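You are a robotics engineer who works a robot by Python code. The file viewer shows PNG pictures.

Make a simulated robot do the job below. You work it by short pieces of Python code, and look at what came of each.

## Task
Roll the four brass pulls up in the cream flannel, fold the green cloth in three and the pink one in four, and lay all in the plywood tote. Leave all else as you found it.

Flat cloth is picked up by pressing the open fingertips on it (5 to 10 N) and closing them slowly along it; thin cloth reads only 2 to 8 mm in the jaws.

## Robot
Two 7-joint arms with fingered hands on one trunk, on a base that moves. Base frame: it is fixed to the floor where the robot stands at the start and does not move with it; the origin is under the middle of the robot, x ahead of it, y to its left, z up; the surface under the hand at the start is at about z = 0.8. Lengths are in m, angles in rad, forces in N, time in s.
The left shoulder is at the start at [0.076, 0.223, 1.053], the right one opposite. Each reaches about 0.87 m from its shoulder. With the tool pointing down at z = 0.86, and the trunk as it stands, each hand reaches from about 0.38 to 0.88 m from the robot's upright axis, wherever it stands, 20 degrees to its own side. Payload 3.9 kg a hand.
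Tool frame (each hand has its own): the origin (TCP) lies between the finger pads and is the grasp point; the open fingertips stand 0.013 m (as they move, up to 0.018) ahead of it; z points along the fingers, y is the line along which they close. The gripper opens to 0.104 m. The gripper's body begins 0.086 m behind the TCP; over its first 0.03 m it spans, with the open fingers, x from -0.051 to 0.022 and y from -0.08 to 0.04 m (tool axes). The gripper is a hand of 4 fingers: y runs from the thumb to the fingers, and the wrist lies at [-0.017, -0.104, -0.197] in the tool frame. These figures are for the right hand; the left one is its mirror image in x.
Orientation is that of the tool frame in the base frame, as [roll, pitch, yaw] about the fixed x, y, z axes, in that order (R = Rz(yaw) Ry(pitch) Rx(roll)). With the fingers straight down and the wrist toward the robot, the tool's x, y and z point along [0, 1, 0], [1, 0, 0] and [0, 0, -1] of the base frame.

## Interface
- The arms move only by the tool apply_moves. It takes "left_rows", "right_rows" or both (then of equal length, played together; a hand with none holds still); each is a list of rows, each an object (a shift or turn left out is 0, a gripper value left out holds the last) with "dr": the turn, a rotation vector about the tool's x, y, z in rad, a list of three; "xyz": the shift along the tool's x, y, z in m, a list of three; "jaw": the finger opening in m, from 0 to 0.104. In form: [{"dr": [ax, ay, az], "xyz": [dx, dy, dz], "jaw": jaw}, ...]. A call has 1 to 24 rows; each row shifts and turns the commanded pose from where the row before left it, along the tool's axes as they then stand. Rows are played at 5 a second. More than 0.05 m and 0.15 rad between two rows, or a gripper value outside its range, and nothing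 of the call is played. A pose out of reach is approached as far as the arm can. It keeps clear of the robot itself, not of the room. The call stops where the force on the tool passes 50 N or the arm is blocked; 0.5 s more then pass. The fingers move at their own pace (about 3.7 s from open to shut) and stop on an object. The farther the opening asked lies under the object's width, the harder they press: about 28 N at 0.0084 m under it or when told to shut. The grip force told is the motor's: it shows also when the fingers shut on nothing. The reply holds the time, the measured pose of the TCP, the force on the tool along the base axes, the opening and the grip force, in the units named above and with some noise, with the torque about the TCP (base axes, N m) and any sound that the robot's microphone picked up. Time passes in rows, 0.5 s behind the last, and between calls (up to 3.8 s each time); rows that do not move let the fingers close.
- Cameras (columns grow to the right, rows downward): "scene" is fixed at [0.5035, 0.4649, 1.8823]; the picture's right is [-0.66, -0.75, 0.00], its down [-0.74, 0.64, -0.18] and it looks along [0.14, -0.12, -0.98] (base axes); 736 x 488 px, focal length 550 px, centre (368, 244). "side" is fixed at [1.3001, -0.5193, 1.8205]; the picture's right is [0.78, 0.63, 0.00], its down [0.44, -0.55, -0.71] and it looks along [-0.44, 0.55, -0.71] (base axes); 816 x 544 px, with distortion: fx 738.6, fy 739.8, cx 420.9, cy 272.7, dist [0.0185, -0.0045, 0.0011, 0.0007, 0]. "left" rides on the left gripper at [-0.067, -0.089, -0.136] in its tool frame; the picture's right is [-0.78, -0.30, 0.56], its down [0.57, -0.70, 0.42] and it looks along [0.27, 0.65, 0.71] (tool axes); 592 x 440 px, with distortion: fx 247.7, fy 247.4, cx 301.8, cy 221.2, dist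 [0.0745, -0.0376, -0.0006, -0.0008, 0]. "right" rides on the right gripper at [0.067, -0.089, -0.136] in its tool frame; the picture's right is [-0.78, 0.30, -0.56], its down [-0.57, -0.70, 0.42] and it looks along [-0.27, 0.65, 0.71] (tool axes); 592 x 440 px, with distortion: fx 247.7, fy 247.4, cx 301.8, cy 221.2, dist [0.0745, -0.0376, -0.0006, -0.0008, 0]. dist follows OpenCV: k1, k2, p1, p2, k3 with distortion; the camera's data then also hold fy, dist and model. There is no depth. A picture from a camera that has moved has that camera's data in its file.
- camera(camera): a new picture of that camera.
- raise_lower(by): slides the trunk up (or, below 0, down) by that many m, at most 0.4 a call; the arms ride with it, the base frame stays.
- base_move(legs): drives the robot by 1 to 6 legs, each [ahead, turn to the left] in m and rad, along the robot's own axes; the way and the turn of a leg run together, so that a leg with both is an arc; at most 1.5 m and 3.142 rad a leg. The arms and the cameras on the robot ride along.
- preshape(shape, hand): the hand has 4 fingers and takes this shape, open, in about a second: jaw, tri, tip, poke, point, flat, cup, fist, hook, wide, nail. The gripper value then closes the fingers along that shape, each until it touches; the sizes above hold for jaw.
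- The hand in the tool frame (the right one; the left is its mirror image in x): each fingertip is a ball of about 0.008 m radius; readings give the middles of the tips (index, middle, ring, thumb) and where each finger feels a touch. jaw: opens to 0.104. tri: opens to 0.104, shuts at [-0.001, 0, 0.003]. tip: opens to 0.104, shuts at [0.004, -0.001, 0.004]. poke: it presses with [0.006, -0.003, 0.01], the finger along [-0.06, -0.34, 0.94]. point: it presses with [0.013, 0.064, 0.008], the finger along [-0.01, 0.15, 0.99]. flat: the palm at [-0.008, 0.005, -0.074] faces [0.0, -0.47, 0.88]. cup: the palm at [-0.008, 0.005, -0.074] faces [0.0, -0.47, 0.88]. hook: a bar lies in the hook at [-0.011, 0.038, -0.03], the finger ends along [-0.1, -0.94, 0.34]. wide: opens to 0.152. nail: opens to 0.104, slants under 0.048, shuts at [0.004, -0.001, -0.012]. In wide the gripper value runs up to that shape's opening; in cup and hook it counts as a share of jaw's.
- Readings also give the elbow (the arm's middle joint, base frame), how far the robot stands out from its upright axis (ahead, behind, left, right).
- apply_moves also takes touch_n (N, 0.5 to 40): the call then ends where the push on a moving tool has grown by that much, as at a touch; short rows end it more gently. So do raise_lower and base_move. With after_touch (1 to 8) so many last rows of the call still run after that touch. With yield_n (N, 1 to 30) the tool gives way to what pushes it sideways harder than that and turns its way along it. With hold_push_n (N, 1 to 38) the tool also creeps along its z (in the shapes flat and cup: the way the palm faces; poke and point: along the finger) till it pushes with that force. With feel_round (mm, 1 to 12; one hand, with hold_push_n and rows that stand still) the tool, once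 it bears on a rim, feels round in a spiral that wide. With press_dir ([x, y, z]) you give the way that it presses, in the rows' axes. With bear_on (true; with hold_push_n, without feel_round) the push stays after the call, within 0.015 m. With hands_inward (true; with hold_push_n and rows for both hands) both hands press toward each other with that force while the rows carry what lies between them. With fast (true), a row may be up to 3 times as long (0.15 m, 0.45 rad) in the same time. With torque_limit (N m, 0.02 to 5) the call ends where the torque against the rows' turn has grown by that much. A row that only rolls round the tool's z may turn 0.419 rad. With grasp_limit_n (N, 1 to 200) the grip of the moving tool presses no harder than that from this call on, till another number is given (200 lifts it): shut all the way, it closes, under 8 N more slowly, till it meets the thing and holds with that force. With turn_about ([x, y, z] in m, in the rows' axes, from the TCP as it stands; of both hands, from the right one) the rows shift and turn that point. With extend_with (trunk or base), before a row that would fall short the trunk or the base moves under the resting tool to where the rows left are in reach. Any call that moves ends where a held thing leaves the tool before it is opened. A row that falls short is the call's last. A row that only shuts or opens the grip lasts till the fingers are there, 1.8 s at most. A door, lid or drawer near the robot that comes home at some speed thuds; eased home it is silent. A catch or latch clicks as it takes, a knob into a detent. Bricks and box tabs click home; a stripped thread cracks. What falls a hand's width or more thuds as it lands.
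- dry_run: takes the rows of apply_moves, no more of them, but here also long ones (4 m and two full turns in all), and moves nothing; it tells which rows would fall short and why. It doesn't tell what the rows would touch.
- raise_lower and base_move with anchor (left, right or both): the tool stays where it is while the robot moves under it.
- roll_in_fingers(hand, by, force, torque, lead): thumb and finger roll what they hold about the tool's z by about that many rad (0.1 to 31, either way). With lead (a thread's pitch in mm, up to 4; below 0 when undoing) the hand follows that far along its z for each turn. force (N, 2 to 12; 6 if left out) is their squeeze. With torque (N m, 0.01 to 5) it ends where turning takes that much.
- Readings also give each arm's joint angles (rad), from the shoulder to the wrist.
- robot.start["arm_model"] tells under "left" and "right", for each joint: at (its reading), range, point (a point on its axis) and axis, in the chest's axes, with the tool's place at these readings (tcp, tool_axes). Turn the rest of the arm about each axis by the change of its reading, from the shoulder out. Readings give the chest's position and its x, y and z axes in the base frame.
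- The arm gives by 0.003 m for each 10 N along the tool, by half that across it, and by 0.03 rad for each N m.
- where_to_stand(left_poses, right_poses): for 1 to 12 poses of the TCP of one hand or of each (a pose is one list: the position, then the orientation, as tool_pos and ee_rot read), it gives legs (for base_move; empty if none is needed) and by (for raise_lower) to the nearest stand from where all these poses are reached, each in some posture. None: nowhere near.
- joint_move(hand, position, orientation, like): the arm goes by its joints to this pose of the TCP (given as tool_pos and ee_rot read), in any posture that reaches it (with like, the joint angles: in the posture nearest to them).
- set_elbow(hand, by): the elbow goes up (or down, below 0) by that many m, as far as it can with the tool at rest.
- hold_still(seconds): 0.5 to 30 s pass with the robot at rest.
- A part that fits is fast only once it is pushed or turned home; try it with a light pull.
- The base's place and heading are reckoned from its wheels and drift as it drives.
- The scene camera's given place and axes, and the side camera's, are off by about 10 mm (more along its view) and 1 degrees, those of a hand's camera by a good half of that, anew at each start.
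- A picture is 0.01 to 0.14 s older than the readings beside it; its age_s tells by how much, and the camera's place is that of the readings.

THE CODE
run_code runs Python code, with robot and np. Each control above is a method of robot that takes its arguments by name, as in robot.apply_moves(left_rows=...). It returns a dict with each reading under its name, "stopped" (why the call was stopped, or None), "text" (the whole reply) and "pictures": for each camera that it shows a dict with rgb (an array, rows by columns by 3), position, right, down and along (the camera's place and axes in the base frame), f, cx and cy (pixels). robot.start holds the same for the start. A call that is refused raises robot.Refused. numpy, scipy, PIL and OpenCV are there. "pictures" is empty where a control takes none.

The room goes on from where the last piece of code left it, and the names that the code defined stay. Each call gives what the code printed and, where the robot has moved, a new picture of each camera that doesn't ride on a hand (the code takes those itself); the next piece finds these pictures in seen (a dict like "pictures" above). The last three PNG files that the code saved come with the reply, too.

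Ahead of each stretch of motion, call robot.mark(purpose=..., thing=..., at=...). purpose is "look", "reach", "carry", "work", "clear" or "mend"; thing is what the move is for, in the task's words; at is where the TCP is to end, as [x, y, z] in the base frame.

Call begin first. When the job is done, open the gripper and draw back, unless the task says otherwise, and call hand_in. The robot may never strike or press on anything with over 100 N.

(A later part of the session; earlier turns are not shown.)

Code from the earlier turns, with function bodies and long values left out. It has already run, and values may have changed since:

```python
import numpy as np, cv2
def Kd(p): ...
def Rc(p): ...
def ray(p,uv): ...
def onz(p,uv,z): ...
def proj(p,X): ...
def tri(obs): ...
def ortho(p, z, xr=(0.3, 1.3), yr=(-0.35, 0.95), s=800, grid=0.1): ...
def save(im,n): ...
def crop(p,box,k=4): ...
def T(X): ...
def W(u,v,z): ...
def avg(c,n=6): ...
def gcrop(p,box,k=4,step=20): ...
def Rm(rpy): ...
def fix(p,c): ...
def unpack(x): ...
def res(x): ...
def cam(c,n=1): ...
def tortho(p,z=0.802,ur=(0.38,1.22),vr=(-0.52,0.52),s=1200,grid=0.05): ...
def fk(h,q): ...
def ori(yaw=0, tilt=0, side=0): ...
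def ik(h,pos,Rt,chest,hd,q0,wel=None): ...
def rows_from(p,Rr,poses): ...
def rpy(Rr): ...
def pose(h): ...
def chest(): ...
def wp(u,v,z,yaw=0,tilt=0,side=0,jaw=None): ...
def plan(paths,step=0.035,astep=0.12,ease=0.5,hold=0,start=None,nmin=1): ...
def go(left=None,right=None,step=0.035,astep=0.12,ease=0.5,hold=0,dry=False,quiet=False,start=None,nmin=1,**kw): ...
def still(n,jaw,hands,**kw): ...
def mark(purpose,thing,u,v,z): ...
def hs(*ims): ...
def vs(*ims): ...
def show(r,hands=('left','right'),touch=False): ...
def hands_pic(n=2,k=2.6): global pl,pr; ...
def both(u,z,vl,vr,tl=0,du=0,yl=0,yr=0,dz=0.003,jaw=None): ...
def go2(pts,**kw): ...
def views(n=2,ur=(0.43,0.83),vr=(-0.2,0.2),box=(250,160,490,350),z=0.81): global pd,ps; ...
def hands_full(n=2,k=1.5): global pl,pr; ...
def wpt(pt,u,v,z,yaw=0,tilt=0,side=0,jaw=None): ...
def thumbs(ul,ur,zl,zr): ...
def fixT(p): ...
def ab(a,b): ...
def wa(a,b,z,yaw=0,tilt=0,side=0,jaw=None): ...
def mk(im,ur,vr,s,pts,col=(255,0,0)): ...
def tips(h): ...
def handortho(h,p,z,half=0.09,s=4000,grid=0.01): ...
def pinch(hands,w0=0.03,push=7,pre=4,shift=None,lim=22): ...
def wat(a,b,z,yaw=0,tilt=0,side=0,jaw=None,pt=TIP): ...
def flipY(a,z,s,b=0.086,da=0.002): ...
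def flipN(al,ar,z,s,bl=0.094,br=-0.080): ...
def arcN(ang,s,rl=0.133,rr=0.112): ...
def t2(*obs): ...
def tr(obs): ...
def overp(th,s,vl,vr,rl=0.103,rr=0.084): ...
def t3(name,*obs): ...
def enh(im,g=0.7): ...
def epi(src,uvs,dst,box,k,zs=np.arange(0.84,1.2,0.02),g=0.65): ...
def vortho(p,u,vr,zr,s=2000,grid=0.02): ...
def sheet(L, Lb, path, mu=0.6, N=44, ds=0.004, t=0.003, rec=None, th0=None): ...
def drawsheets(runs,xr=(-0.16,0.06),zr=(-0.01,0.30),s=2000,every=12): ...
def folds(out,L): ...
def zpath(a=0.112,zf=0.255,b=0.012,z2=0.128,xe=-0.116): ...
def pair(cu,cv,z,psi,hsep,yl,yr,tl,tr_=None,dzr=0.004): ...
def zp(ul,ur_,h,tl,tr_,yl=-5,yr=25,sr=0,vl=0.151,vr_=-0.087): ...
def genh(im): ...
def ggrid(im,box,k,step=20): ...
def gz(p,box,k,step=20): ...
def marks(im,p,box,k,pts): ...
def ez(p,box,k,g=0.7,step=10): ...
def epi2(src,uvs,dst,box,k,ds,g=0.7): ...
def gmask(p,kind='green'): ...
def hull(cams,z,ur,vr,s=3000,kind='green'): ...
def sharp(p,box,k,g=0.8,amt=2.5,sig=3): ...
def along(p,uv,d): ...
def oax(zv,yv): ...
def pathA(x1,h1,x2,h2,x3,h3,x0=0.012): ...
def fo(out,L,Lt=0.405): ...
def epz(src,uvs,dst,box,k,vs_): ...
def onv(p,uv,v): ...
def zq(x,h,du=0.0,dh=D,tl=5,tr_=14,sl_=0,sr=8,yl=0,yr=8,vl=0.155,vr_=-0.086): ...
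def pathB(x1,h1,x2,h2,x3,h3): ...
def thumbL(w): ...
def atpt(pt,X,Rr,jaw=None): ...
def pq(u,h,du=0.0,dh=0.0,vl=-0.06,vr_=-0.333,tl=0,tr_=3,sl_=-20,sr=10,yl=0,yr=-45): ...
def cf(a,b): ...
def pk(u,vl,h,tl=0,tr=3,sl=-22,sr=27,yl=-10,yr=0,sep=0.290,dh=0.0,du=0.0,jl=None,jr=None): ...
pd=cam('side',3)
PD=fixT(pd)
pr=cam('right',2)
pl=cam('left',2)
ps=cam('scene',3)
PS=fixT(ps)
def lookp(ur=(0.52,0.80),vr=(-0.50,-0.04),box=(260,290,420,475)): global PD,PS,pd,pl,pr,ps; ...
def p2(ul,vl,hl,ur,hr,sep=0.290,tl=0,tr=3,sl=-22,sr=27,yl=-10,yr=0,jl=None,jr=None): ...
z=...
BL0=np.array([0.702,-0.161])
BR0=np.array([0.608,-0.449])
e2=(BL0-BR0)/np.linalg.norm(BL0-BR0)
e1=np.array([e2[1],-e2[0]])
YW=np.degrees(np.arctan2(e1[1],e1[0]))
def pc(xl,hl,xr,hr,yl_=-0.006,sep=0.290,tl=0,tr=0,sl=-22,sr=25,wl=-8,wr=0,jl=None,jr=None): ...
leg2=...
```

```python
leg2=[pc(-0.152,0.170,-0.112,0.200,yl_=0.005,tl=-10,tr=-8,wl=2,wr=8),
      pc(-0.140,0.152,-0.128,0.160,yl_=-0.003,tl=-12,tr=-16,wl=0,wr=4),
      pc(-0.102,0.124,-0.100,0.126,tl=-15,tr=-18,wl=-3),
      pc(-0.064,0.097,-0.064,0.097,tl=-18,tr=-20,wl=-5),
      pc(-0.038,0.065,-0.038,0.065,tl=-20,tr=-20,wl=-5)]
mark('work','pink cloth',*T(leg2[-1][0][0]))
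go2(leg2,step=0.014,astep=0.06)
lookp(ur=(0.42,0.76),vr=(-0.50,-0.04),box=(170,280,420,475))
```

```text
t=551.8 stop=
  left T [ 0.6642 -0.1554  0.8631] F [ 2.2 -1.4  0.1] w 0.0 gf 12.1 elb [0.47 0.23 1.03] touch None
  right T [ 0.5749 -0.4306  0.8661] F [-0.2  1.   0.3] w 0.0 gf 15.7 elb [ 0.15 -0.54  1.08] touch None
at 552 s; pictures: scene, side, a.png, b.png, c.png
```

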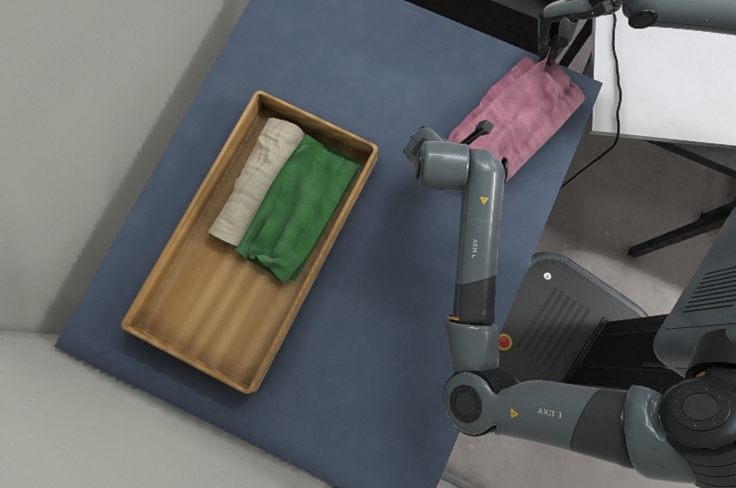

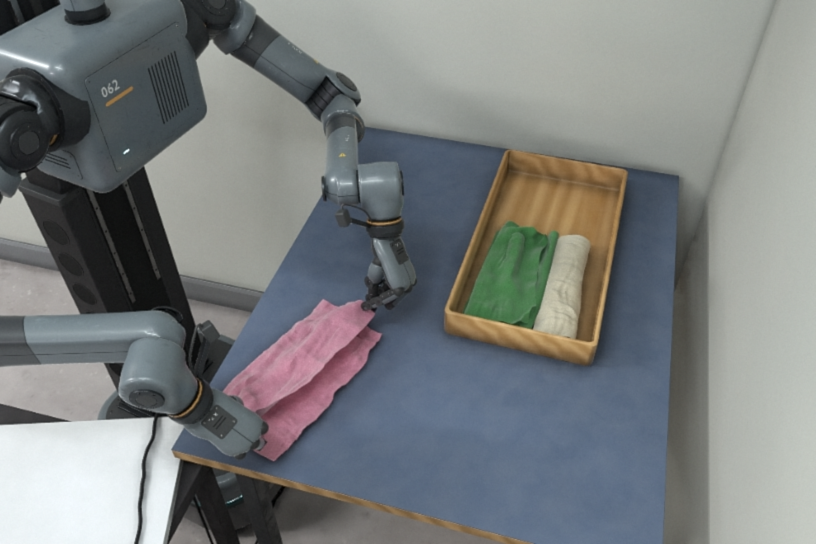

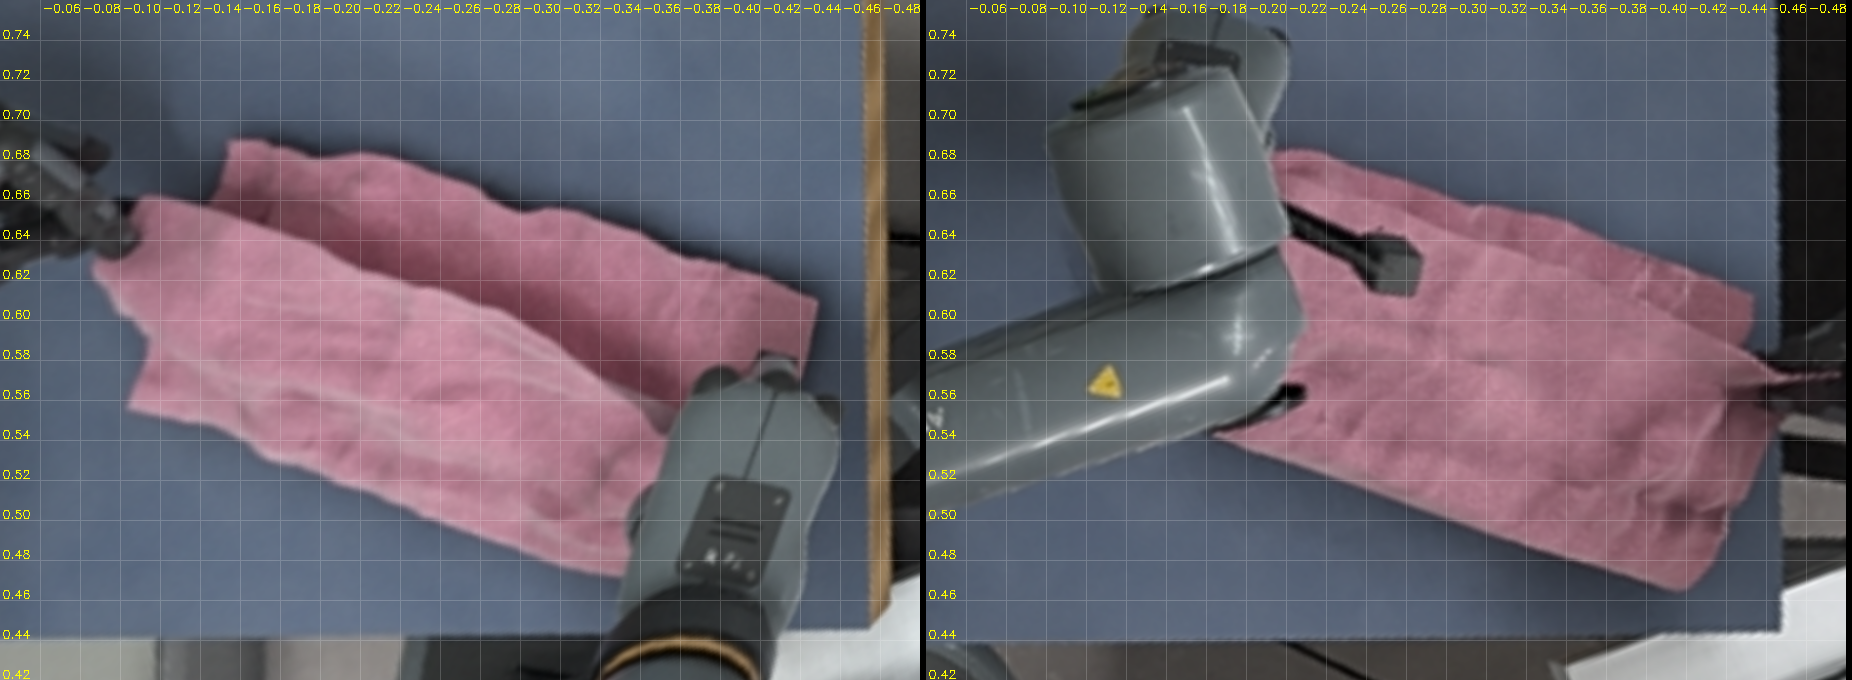

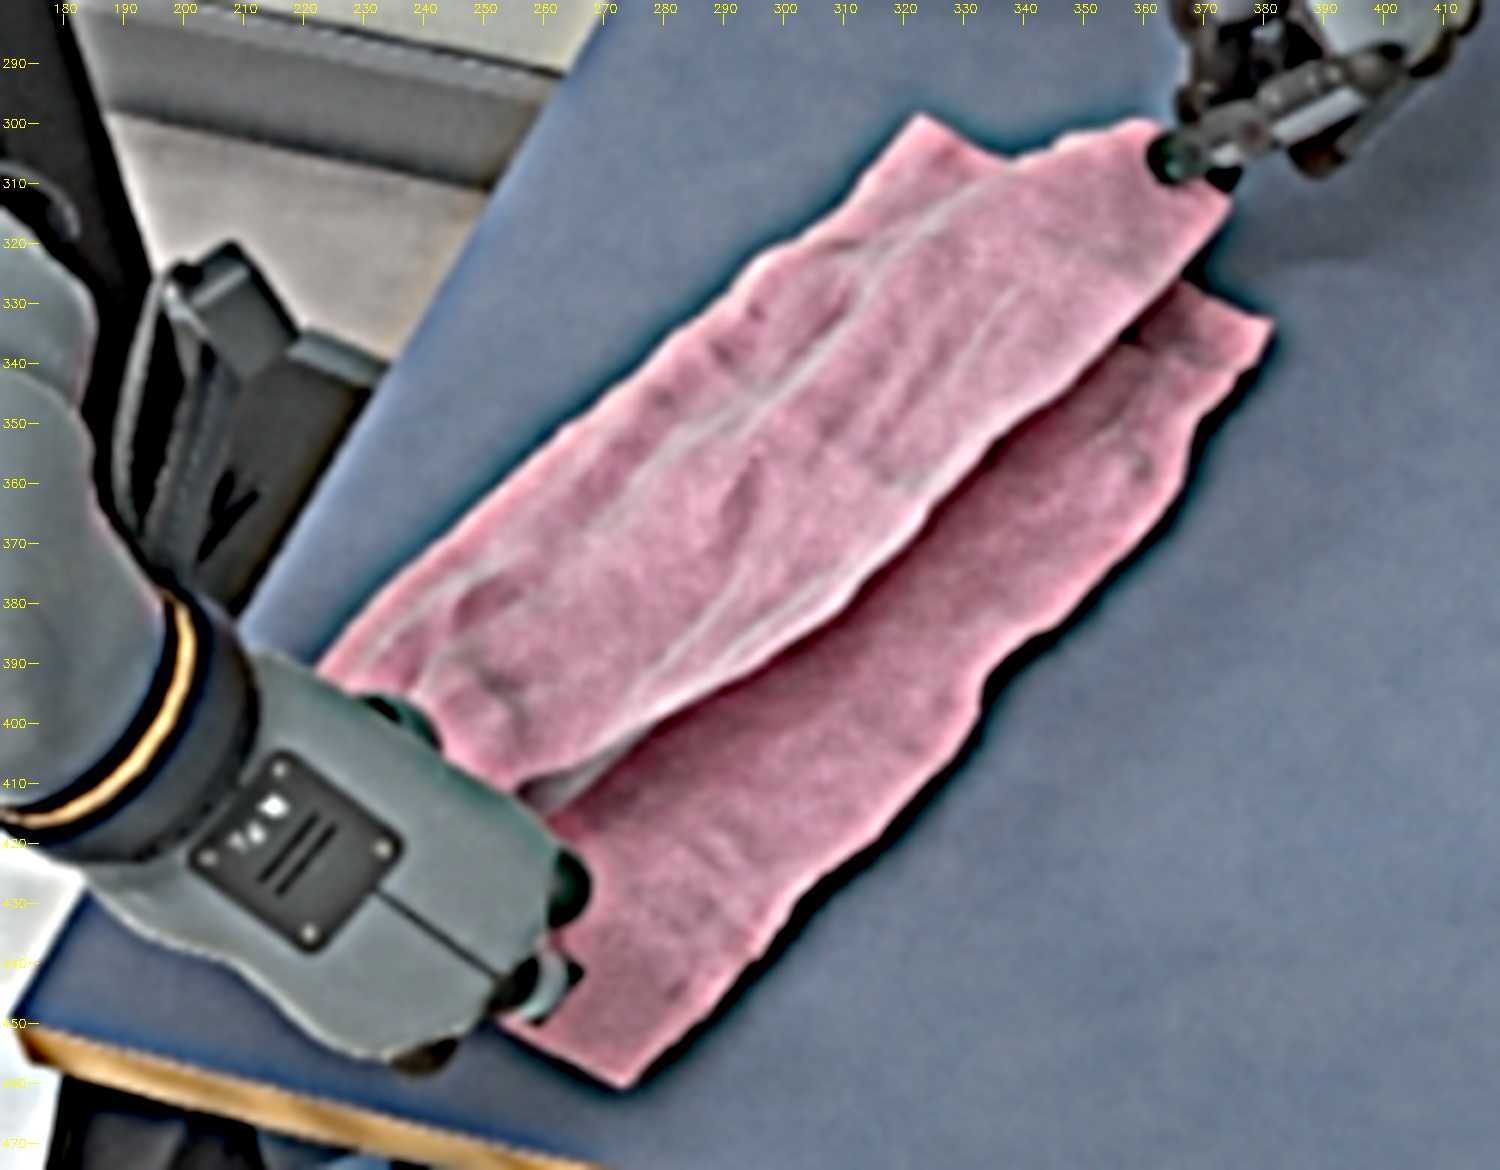

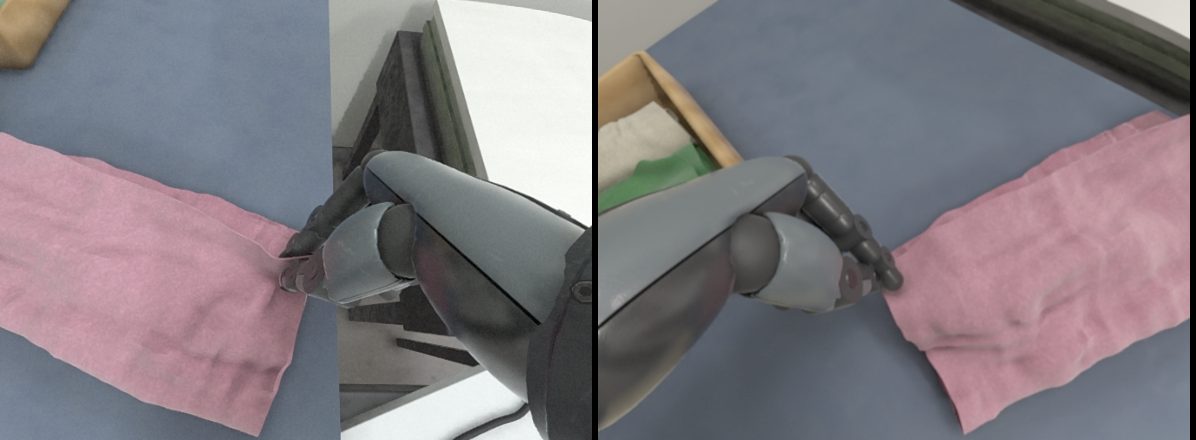

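```python
YW=-15.3
endL=wp(0.679,-0.163,0.798+0.018,YW-5,-20,-22); endR=wp(0.601,-0.440,0.802+0.022,YW,-20,22)
mid=(wp(0.675,-0.161,0.798+0.040,YW-6,-20,-22),wp(0.591,-0.437,0.802+0.043,YW-1,-20,24))
mark('work','pink cloth',0.679,-0.163,0.816)
go2([mid,(endL,endR)],step=0.010,astep=0.06)
pd=cam('side',2); a0=sharp(pd,(200,290,410,470),4)
mark('clear','pink cloth',0.679,-0.163,0.816)
r=show(robot.apply_moves(left_rows=[{'jaw':0.013},{'jaw':0.022}],right_rows=[{'jaw':0.013},{'jaw':0.022}]),touch=True)
print(tips('left'),tips('right'))
pd=cam('side',2); pr=cam('right',2); pl=cam('left',2)
save(hs(a0,sharp(pd,(200,290,410,470),4)),'a.png'); save(hs(sharp(pr,(200,200,360,360),4),sharp(pl,(220,200,380,360),4)),'b.png')
```

```text
t=553.6 stop=
  left T [ 0.6784 -0.1624  0.816 ] F [ 2.3 -1.4  0.2] w 0.0 gf 11.6 elb [0.46 0.21 1.02] touch None
  right T [ 0.6    -0.44    0.8245] F [ 0.1  0.7 -0.2] w 0.0 gf 15.7 elb [ 0.19 -0.53  1.06] touch None
t=555.0 stop=
  left T [ 0.6782 -0.1624  0.8162] F [ 2.4 -1.3  0.2] w 0.0211 gf 0.0 elb [0.46 0.21 1.02] touch None
  right T [ 0.5996 -0.4402  0.8248] F [ 0.   0.7 -0. ] w 0.0229 gf 0.0 elb [ 0.19 -0.53  1.06] touch None
[[ 0.6913 -0.177   0.8095]
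 [ 0.6967 -0.1404  0.853 ]
 [ 0.7016 -0.12    0.855 ]
 [ 0.6592 -0.1565  0.8215]] [[ 0.6185 -0.4359  0.8177]
 [ 0.6116 -0.4524  0.8111]
 [ 0.5933 -0.488   0.8632]
 [ 0.5806 -0.4337  0.8298]]
at 555 s; pictures: scene, side, a.png, b.png
```

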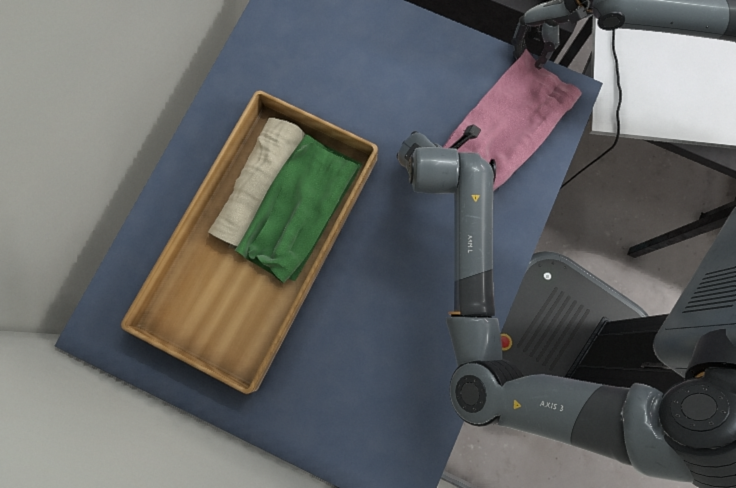

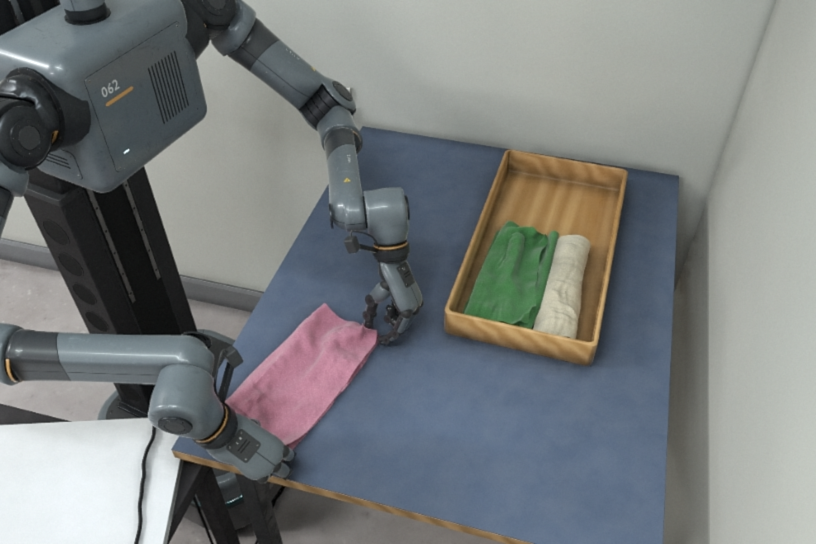

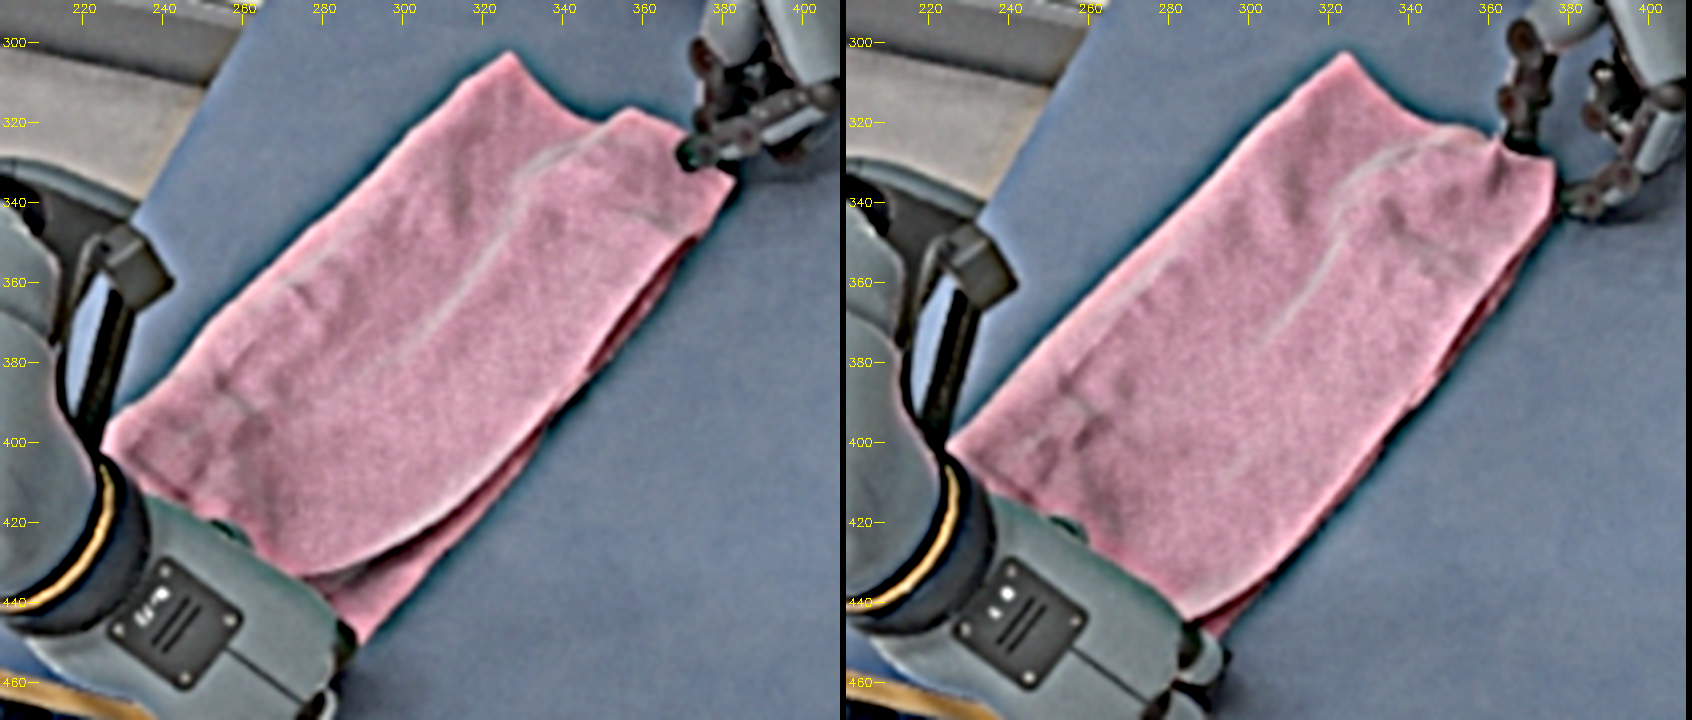

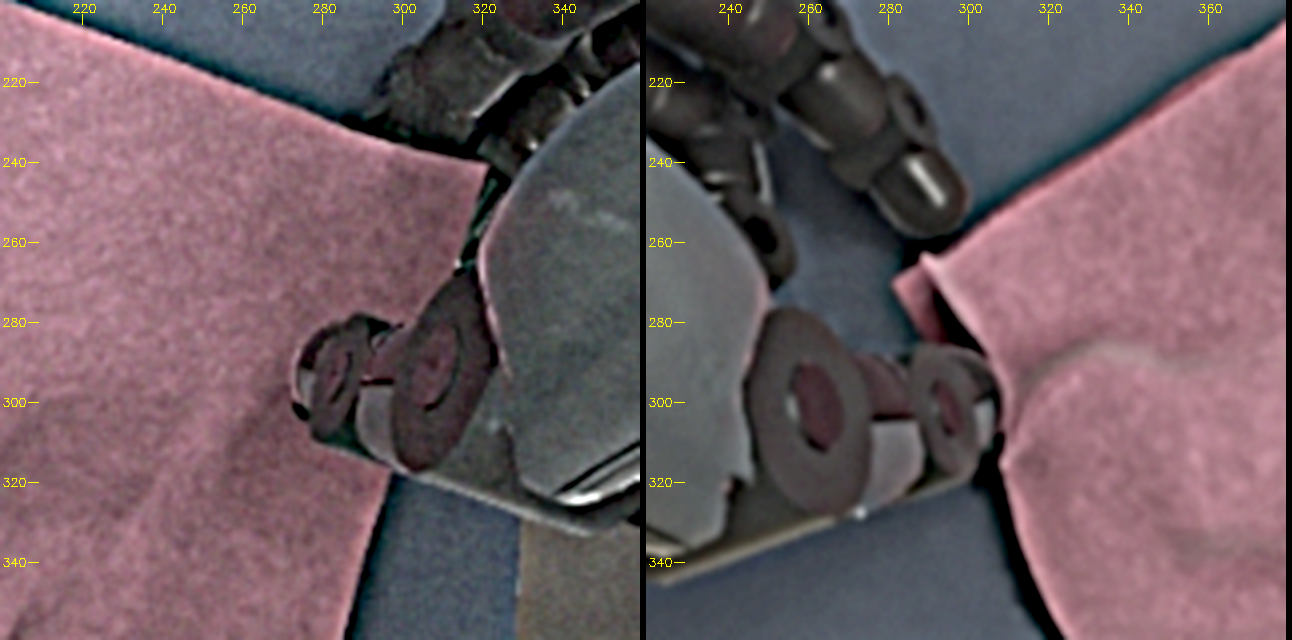

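```python
Lp=[wp(0.686,-0.146,0.821,YW-5,-20,-22,0.022),wp(0.692,-0.110,0.870,-28,-12,-14),wp(0.70,-0.02,0.98,-45,0,0)]
Rp=[wp(0.617,-0.446,0.829,YW,-20,22,0.022),wp(0.606,-0.450,0.875,10,-10,12),wp(0.552,-0.430,0.868,75,4,0,0.036)]
r=go(left=Lp,right=Rp,dry=True)
if 'every row' in r['text']:
    mark('reach','pink cloth',0.552,-0.430,0.868)
    go(left=Lp,right=Rp,step=[0.010,0.03,0.035],astep=0.12)
    lookp(ur=(0.42,0.76),vr=(-0.50,-0.04),box=(170,280,420,475))
```

```text
DRY 18 rows: every row is in reach
left fingertips at the last pose, as now bent (base frame): [[0.667, 0.237, 0.976], [0.655, 0.262, 1.026], [0.658, 0.281, 1.034], [0.635, 0.258, 0.977]]
right fingertips at the last pose, as now bent (base frame): [[0.665, -0.165, 0.865], [0.684, -0.162, 0.865], [0.707, -0.19, 0.921], [0.678, -0.203, 0.864]]
t=559.2 stop=
  left T [ 0.6992 -0.0208  0.9809] F [ 0.3 -0.2 -0.2] w 0.0215 gf 0.1 elb [0.45 0.35 1.1 ] touch None
  right T [ 0.5524 -0.4301  0.8684] F [-1.5  0.5 -0.3] w 0.0366 gf 0.0 elb [ 0.19 -0.54  1.09] touch None
at 559 s; pictures: scene, side, a.png, b.png, c.png
```

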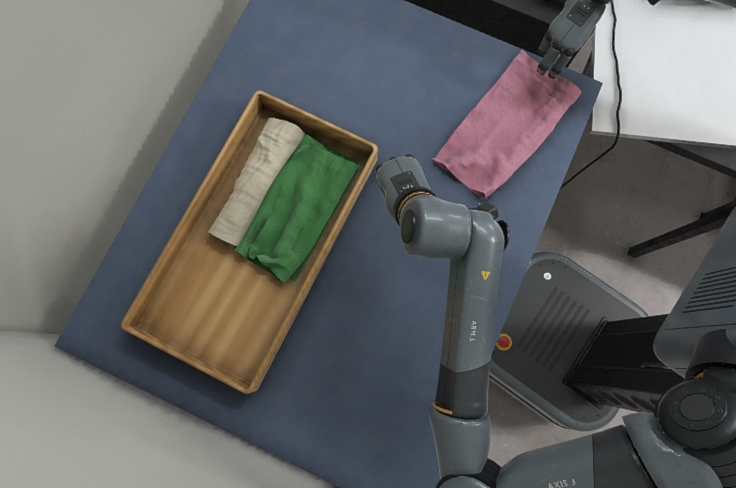

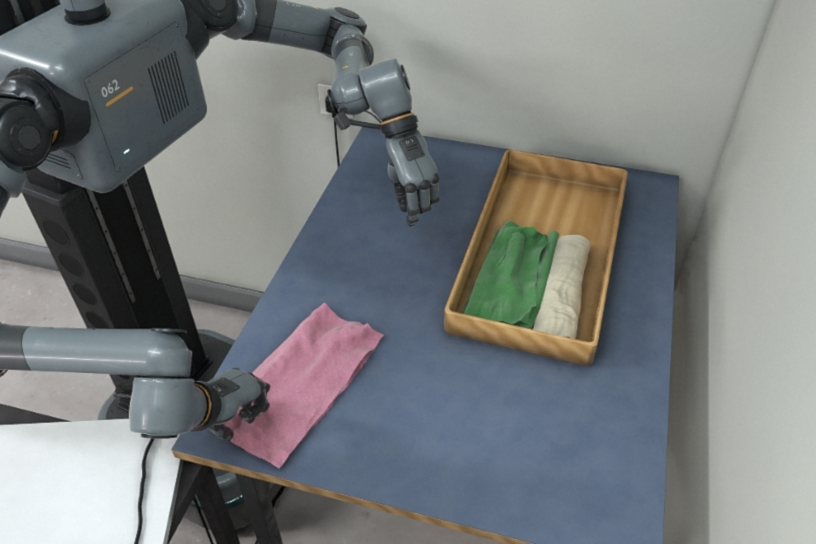

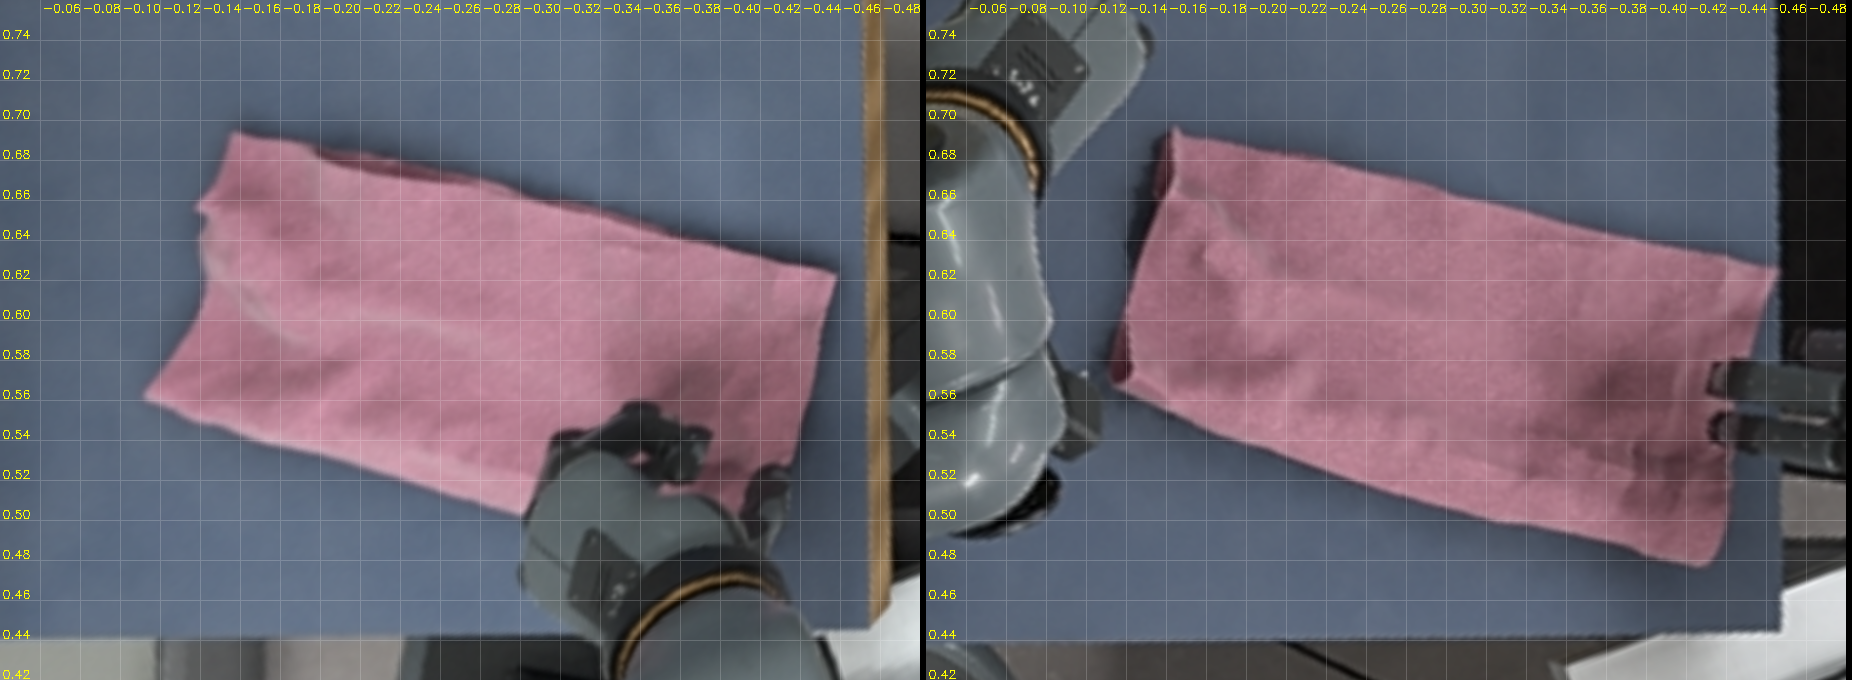

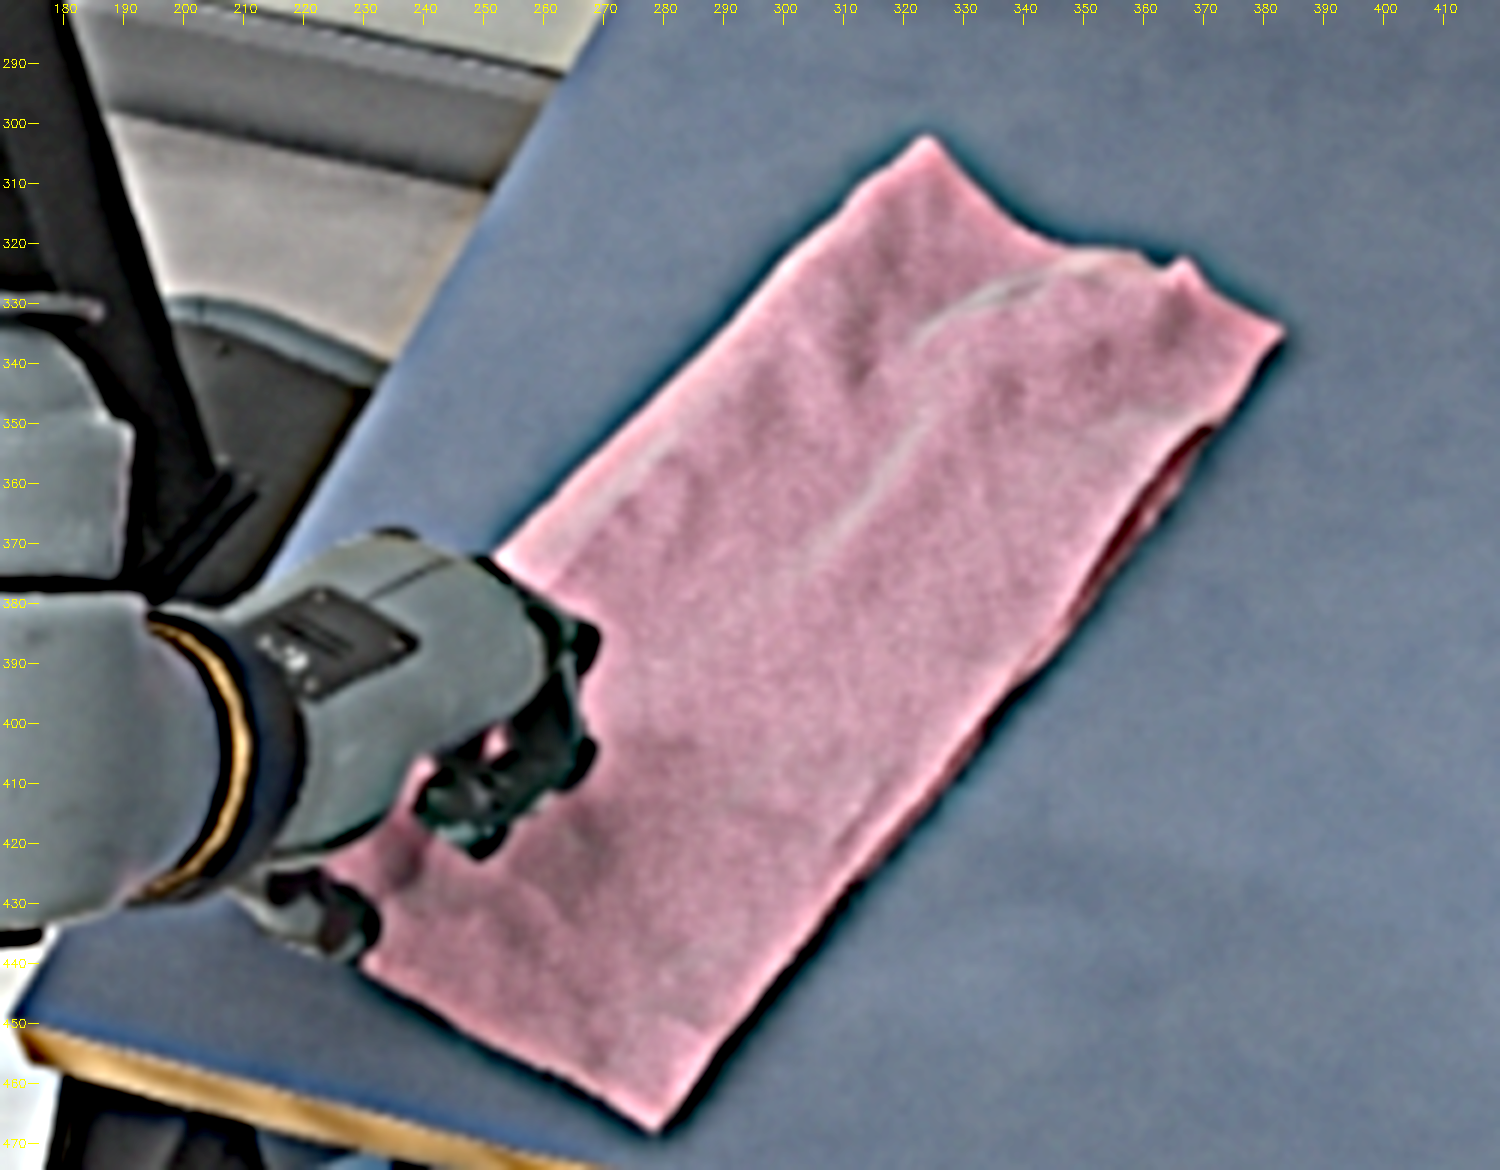

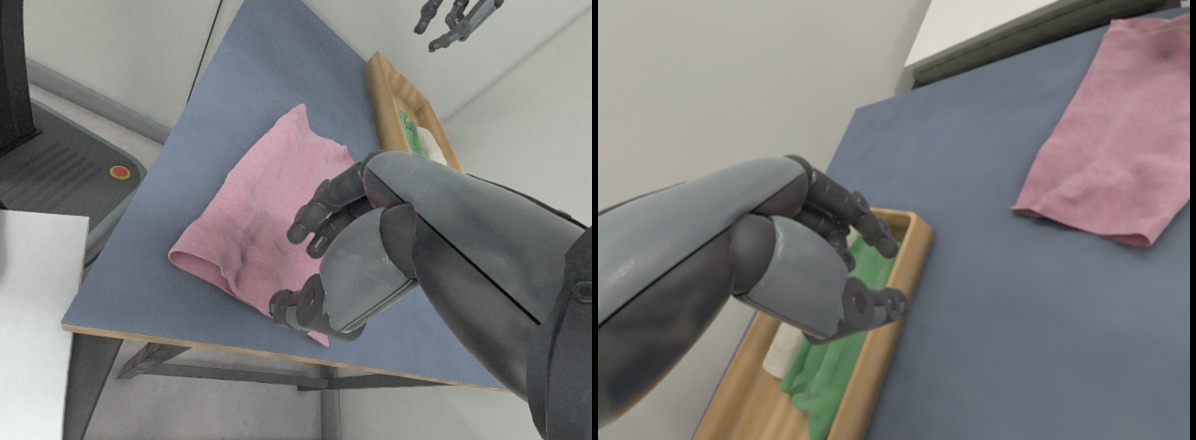

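```python
pr=cam('right',4)
save(sharp(pr,(160,200,350,360),6),'a.png')
save(tortho(pr,0.805,(0.44,0.66),(-0.49,-0.33),4500,0.01),'b.png')
print(tips('right'))
t3('FR',(pr,(328,346)),(PD,(278.5,468)))
t3('FR',(PS,(524,51)),(PD,(278.5,468)))
save(sharp(pl,(400,150,592,270),6),'c.png')
```

```text
[[ 0.5507 -0.4018  0.8664]
 [ 0.5702 -0.4078  0.8671]
 [ 0.579  -0.4481  0.9211]
 [ 0.5461 -0.4558  0.8637]]
FR [ 0.6252 -0.4616  0.8104] [0.0011 0.0011]
FR [ 0.621  -0.4606  0.8053] [0.0023 0.0023]
at 559 s; pictures: a.png, b.png, c.png
```

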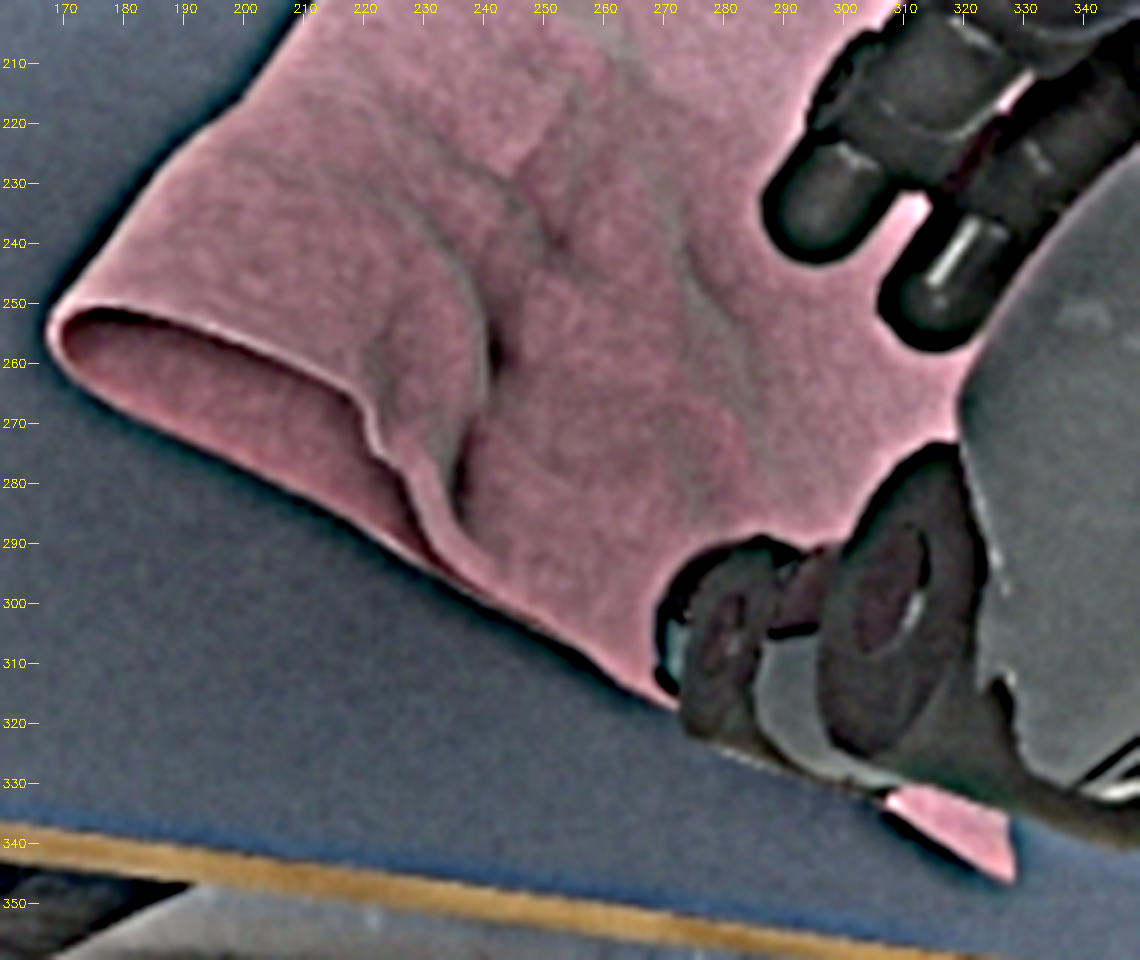

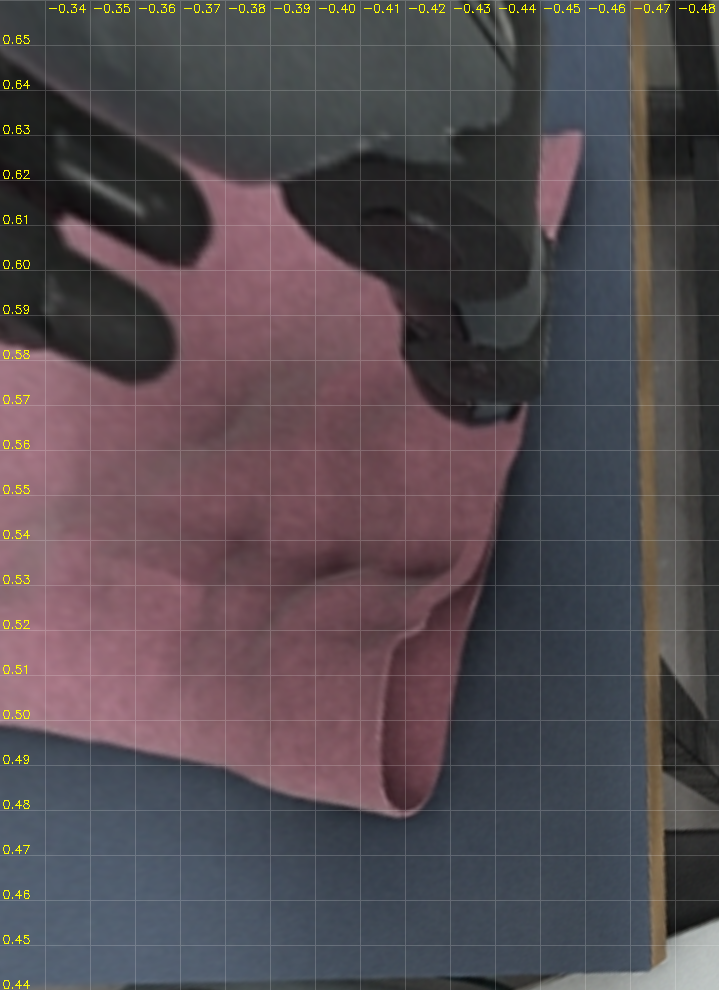

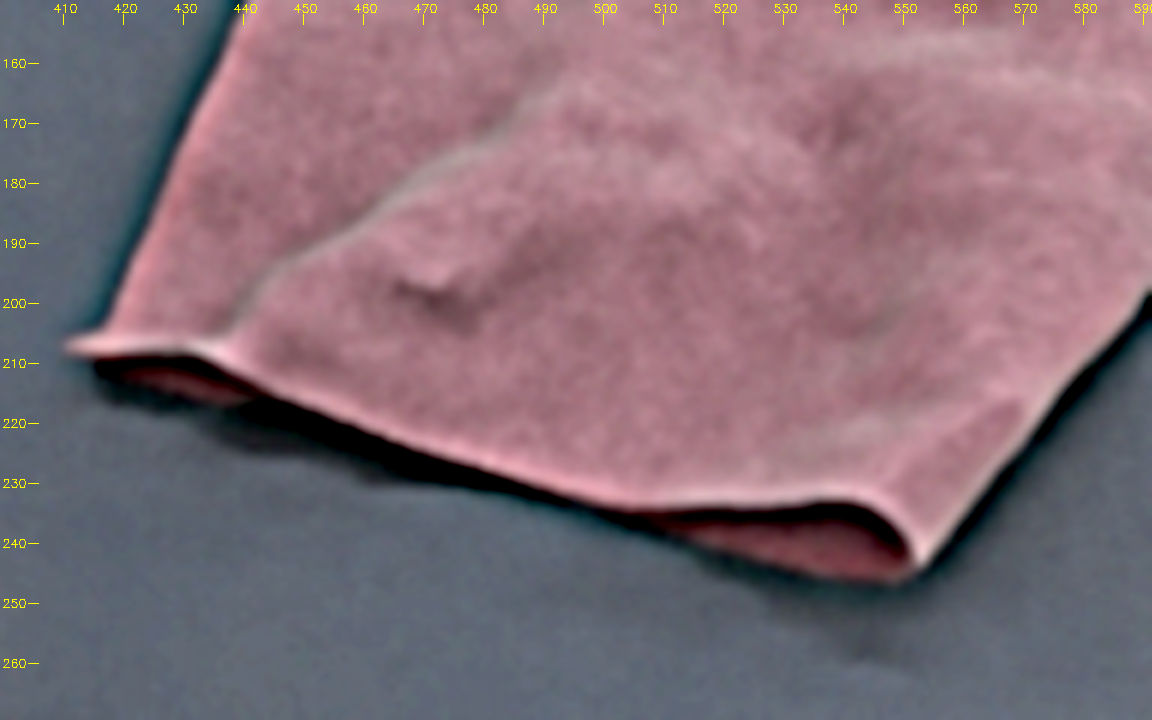

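```python
YR=77
mark('reach','pink cloth',0.559,-0.430,0.815)
go(right=[wp(0.558,-0.4305,0.8175,YR,4,0,0.034)],step=0.014)
print(tips('right'))
r=pinch(('right',),w0=0.034,push=5,pre=3,lim=16)
print(tips('right'))
pr=cam('right',2); pd=cam('side',2); ps=cam('scene',2)
save(sharp(pr,(120,180,360,370),5),'a.png'); save(hs(sharp(pd,(190,360,330,480),5),sharp(ps,(480,20,600,140),5)),'b.png')
```

```text
t=560.6 stop=
  right T [ 0.5583 -0.4304  0.8174] F [-1.  -0.   0.4] w 0.0352 gf 0.0 elb [ 0.2  -0.53  1.07] touch None
[[ 0.5552 -0.4052  0.8143]
 [ 0.5747 -0.4086  0.8156]
 [ 0.5849 -0.4477  0.8702]
 [ 0.5525 -0.4546  0.8122]]
t=564.1 stop=
  right T [ 0.5587 -0.4293  0.8143] F [-1.   0.5  4.2] w 0.0074 gf 16.0 elb [ 0.2  -0.53  1.07] touch None
[[ 0.5536 -0.4168  0.8126]
 [ 0.5716 -0.4232  0.813 ]
 [ 0.5855 -0.4459  0.8764]
 [ 0.5564 -0.4347  0.8122]]
at 564 s; pictures: scene, side, a.png, b.png
```

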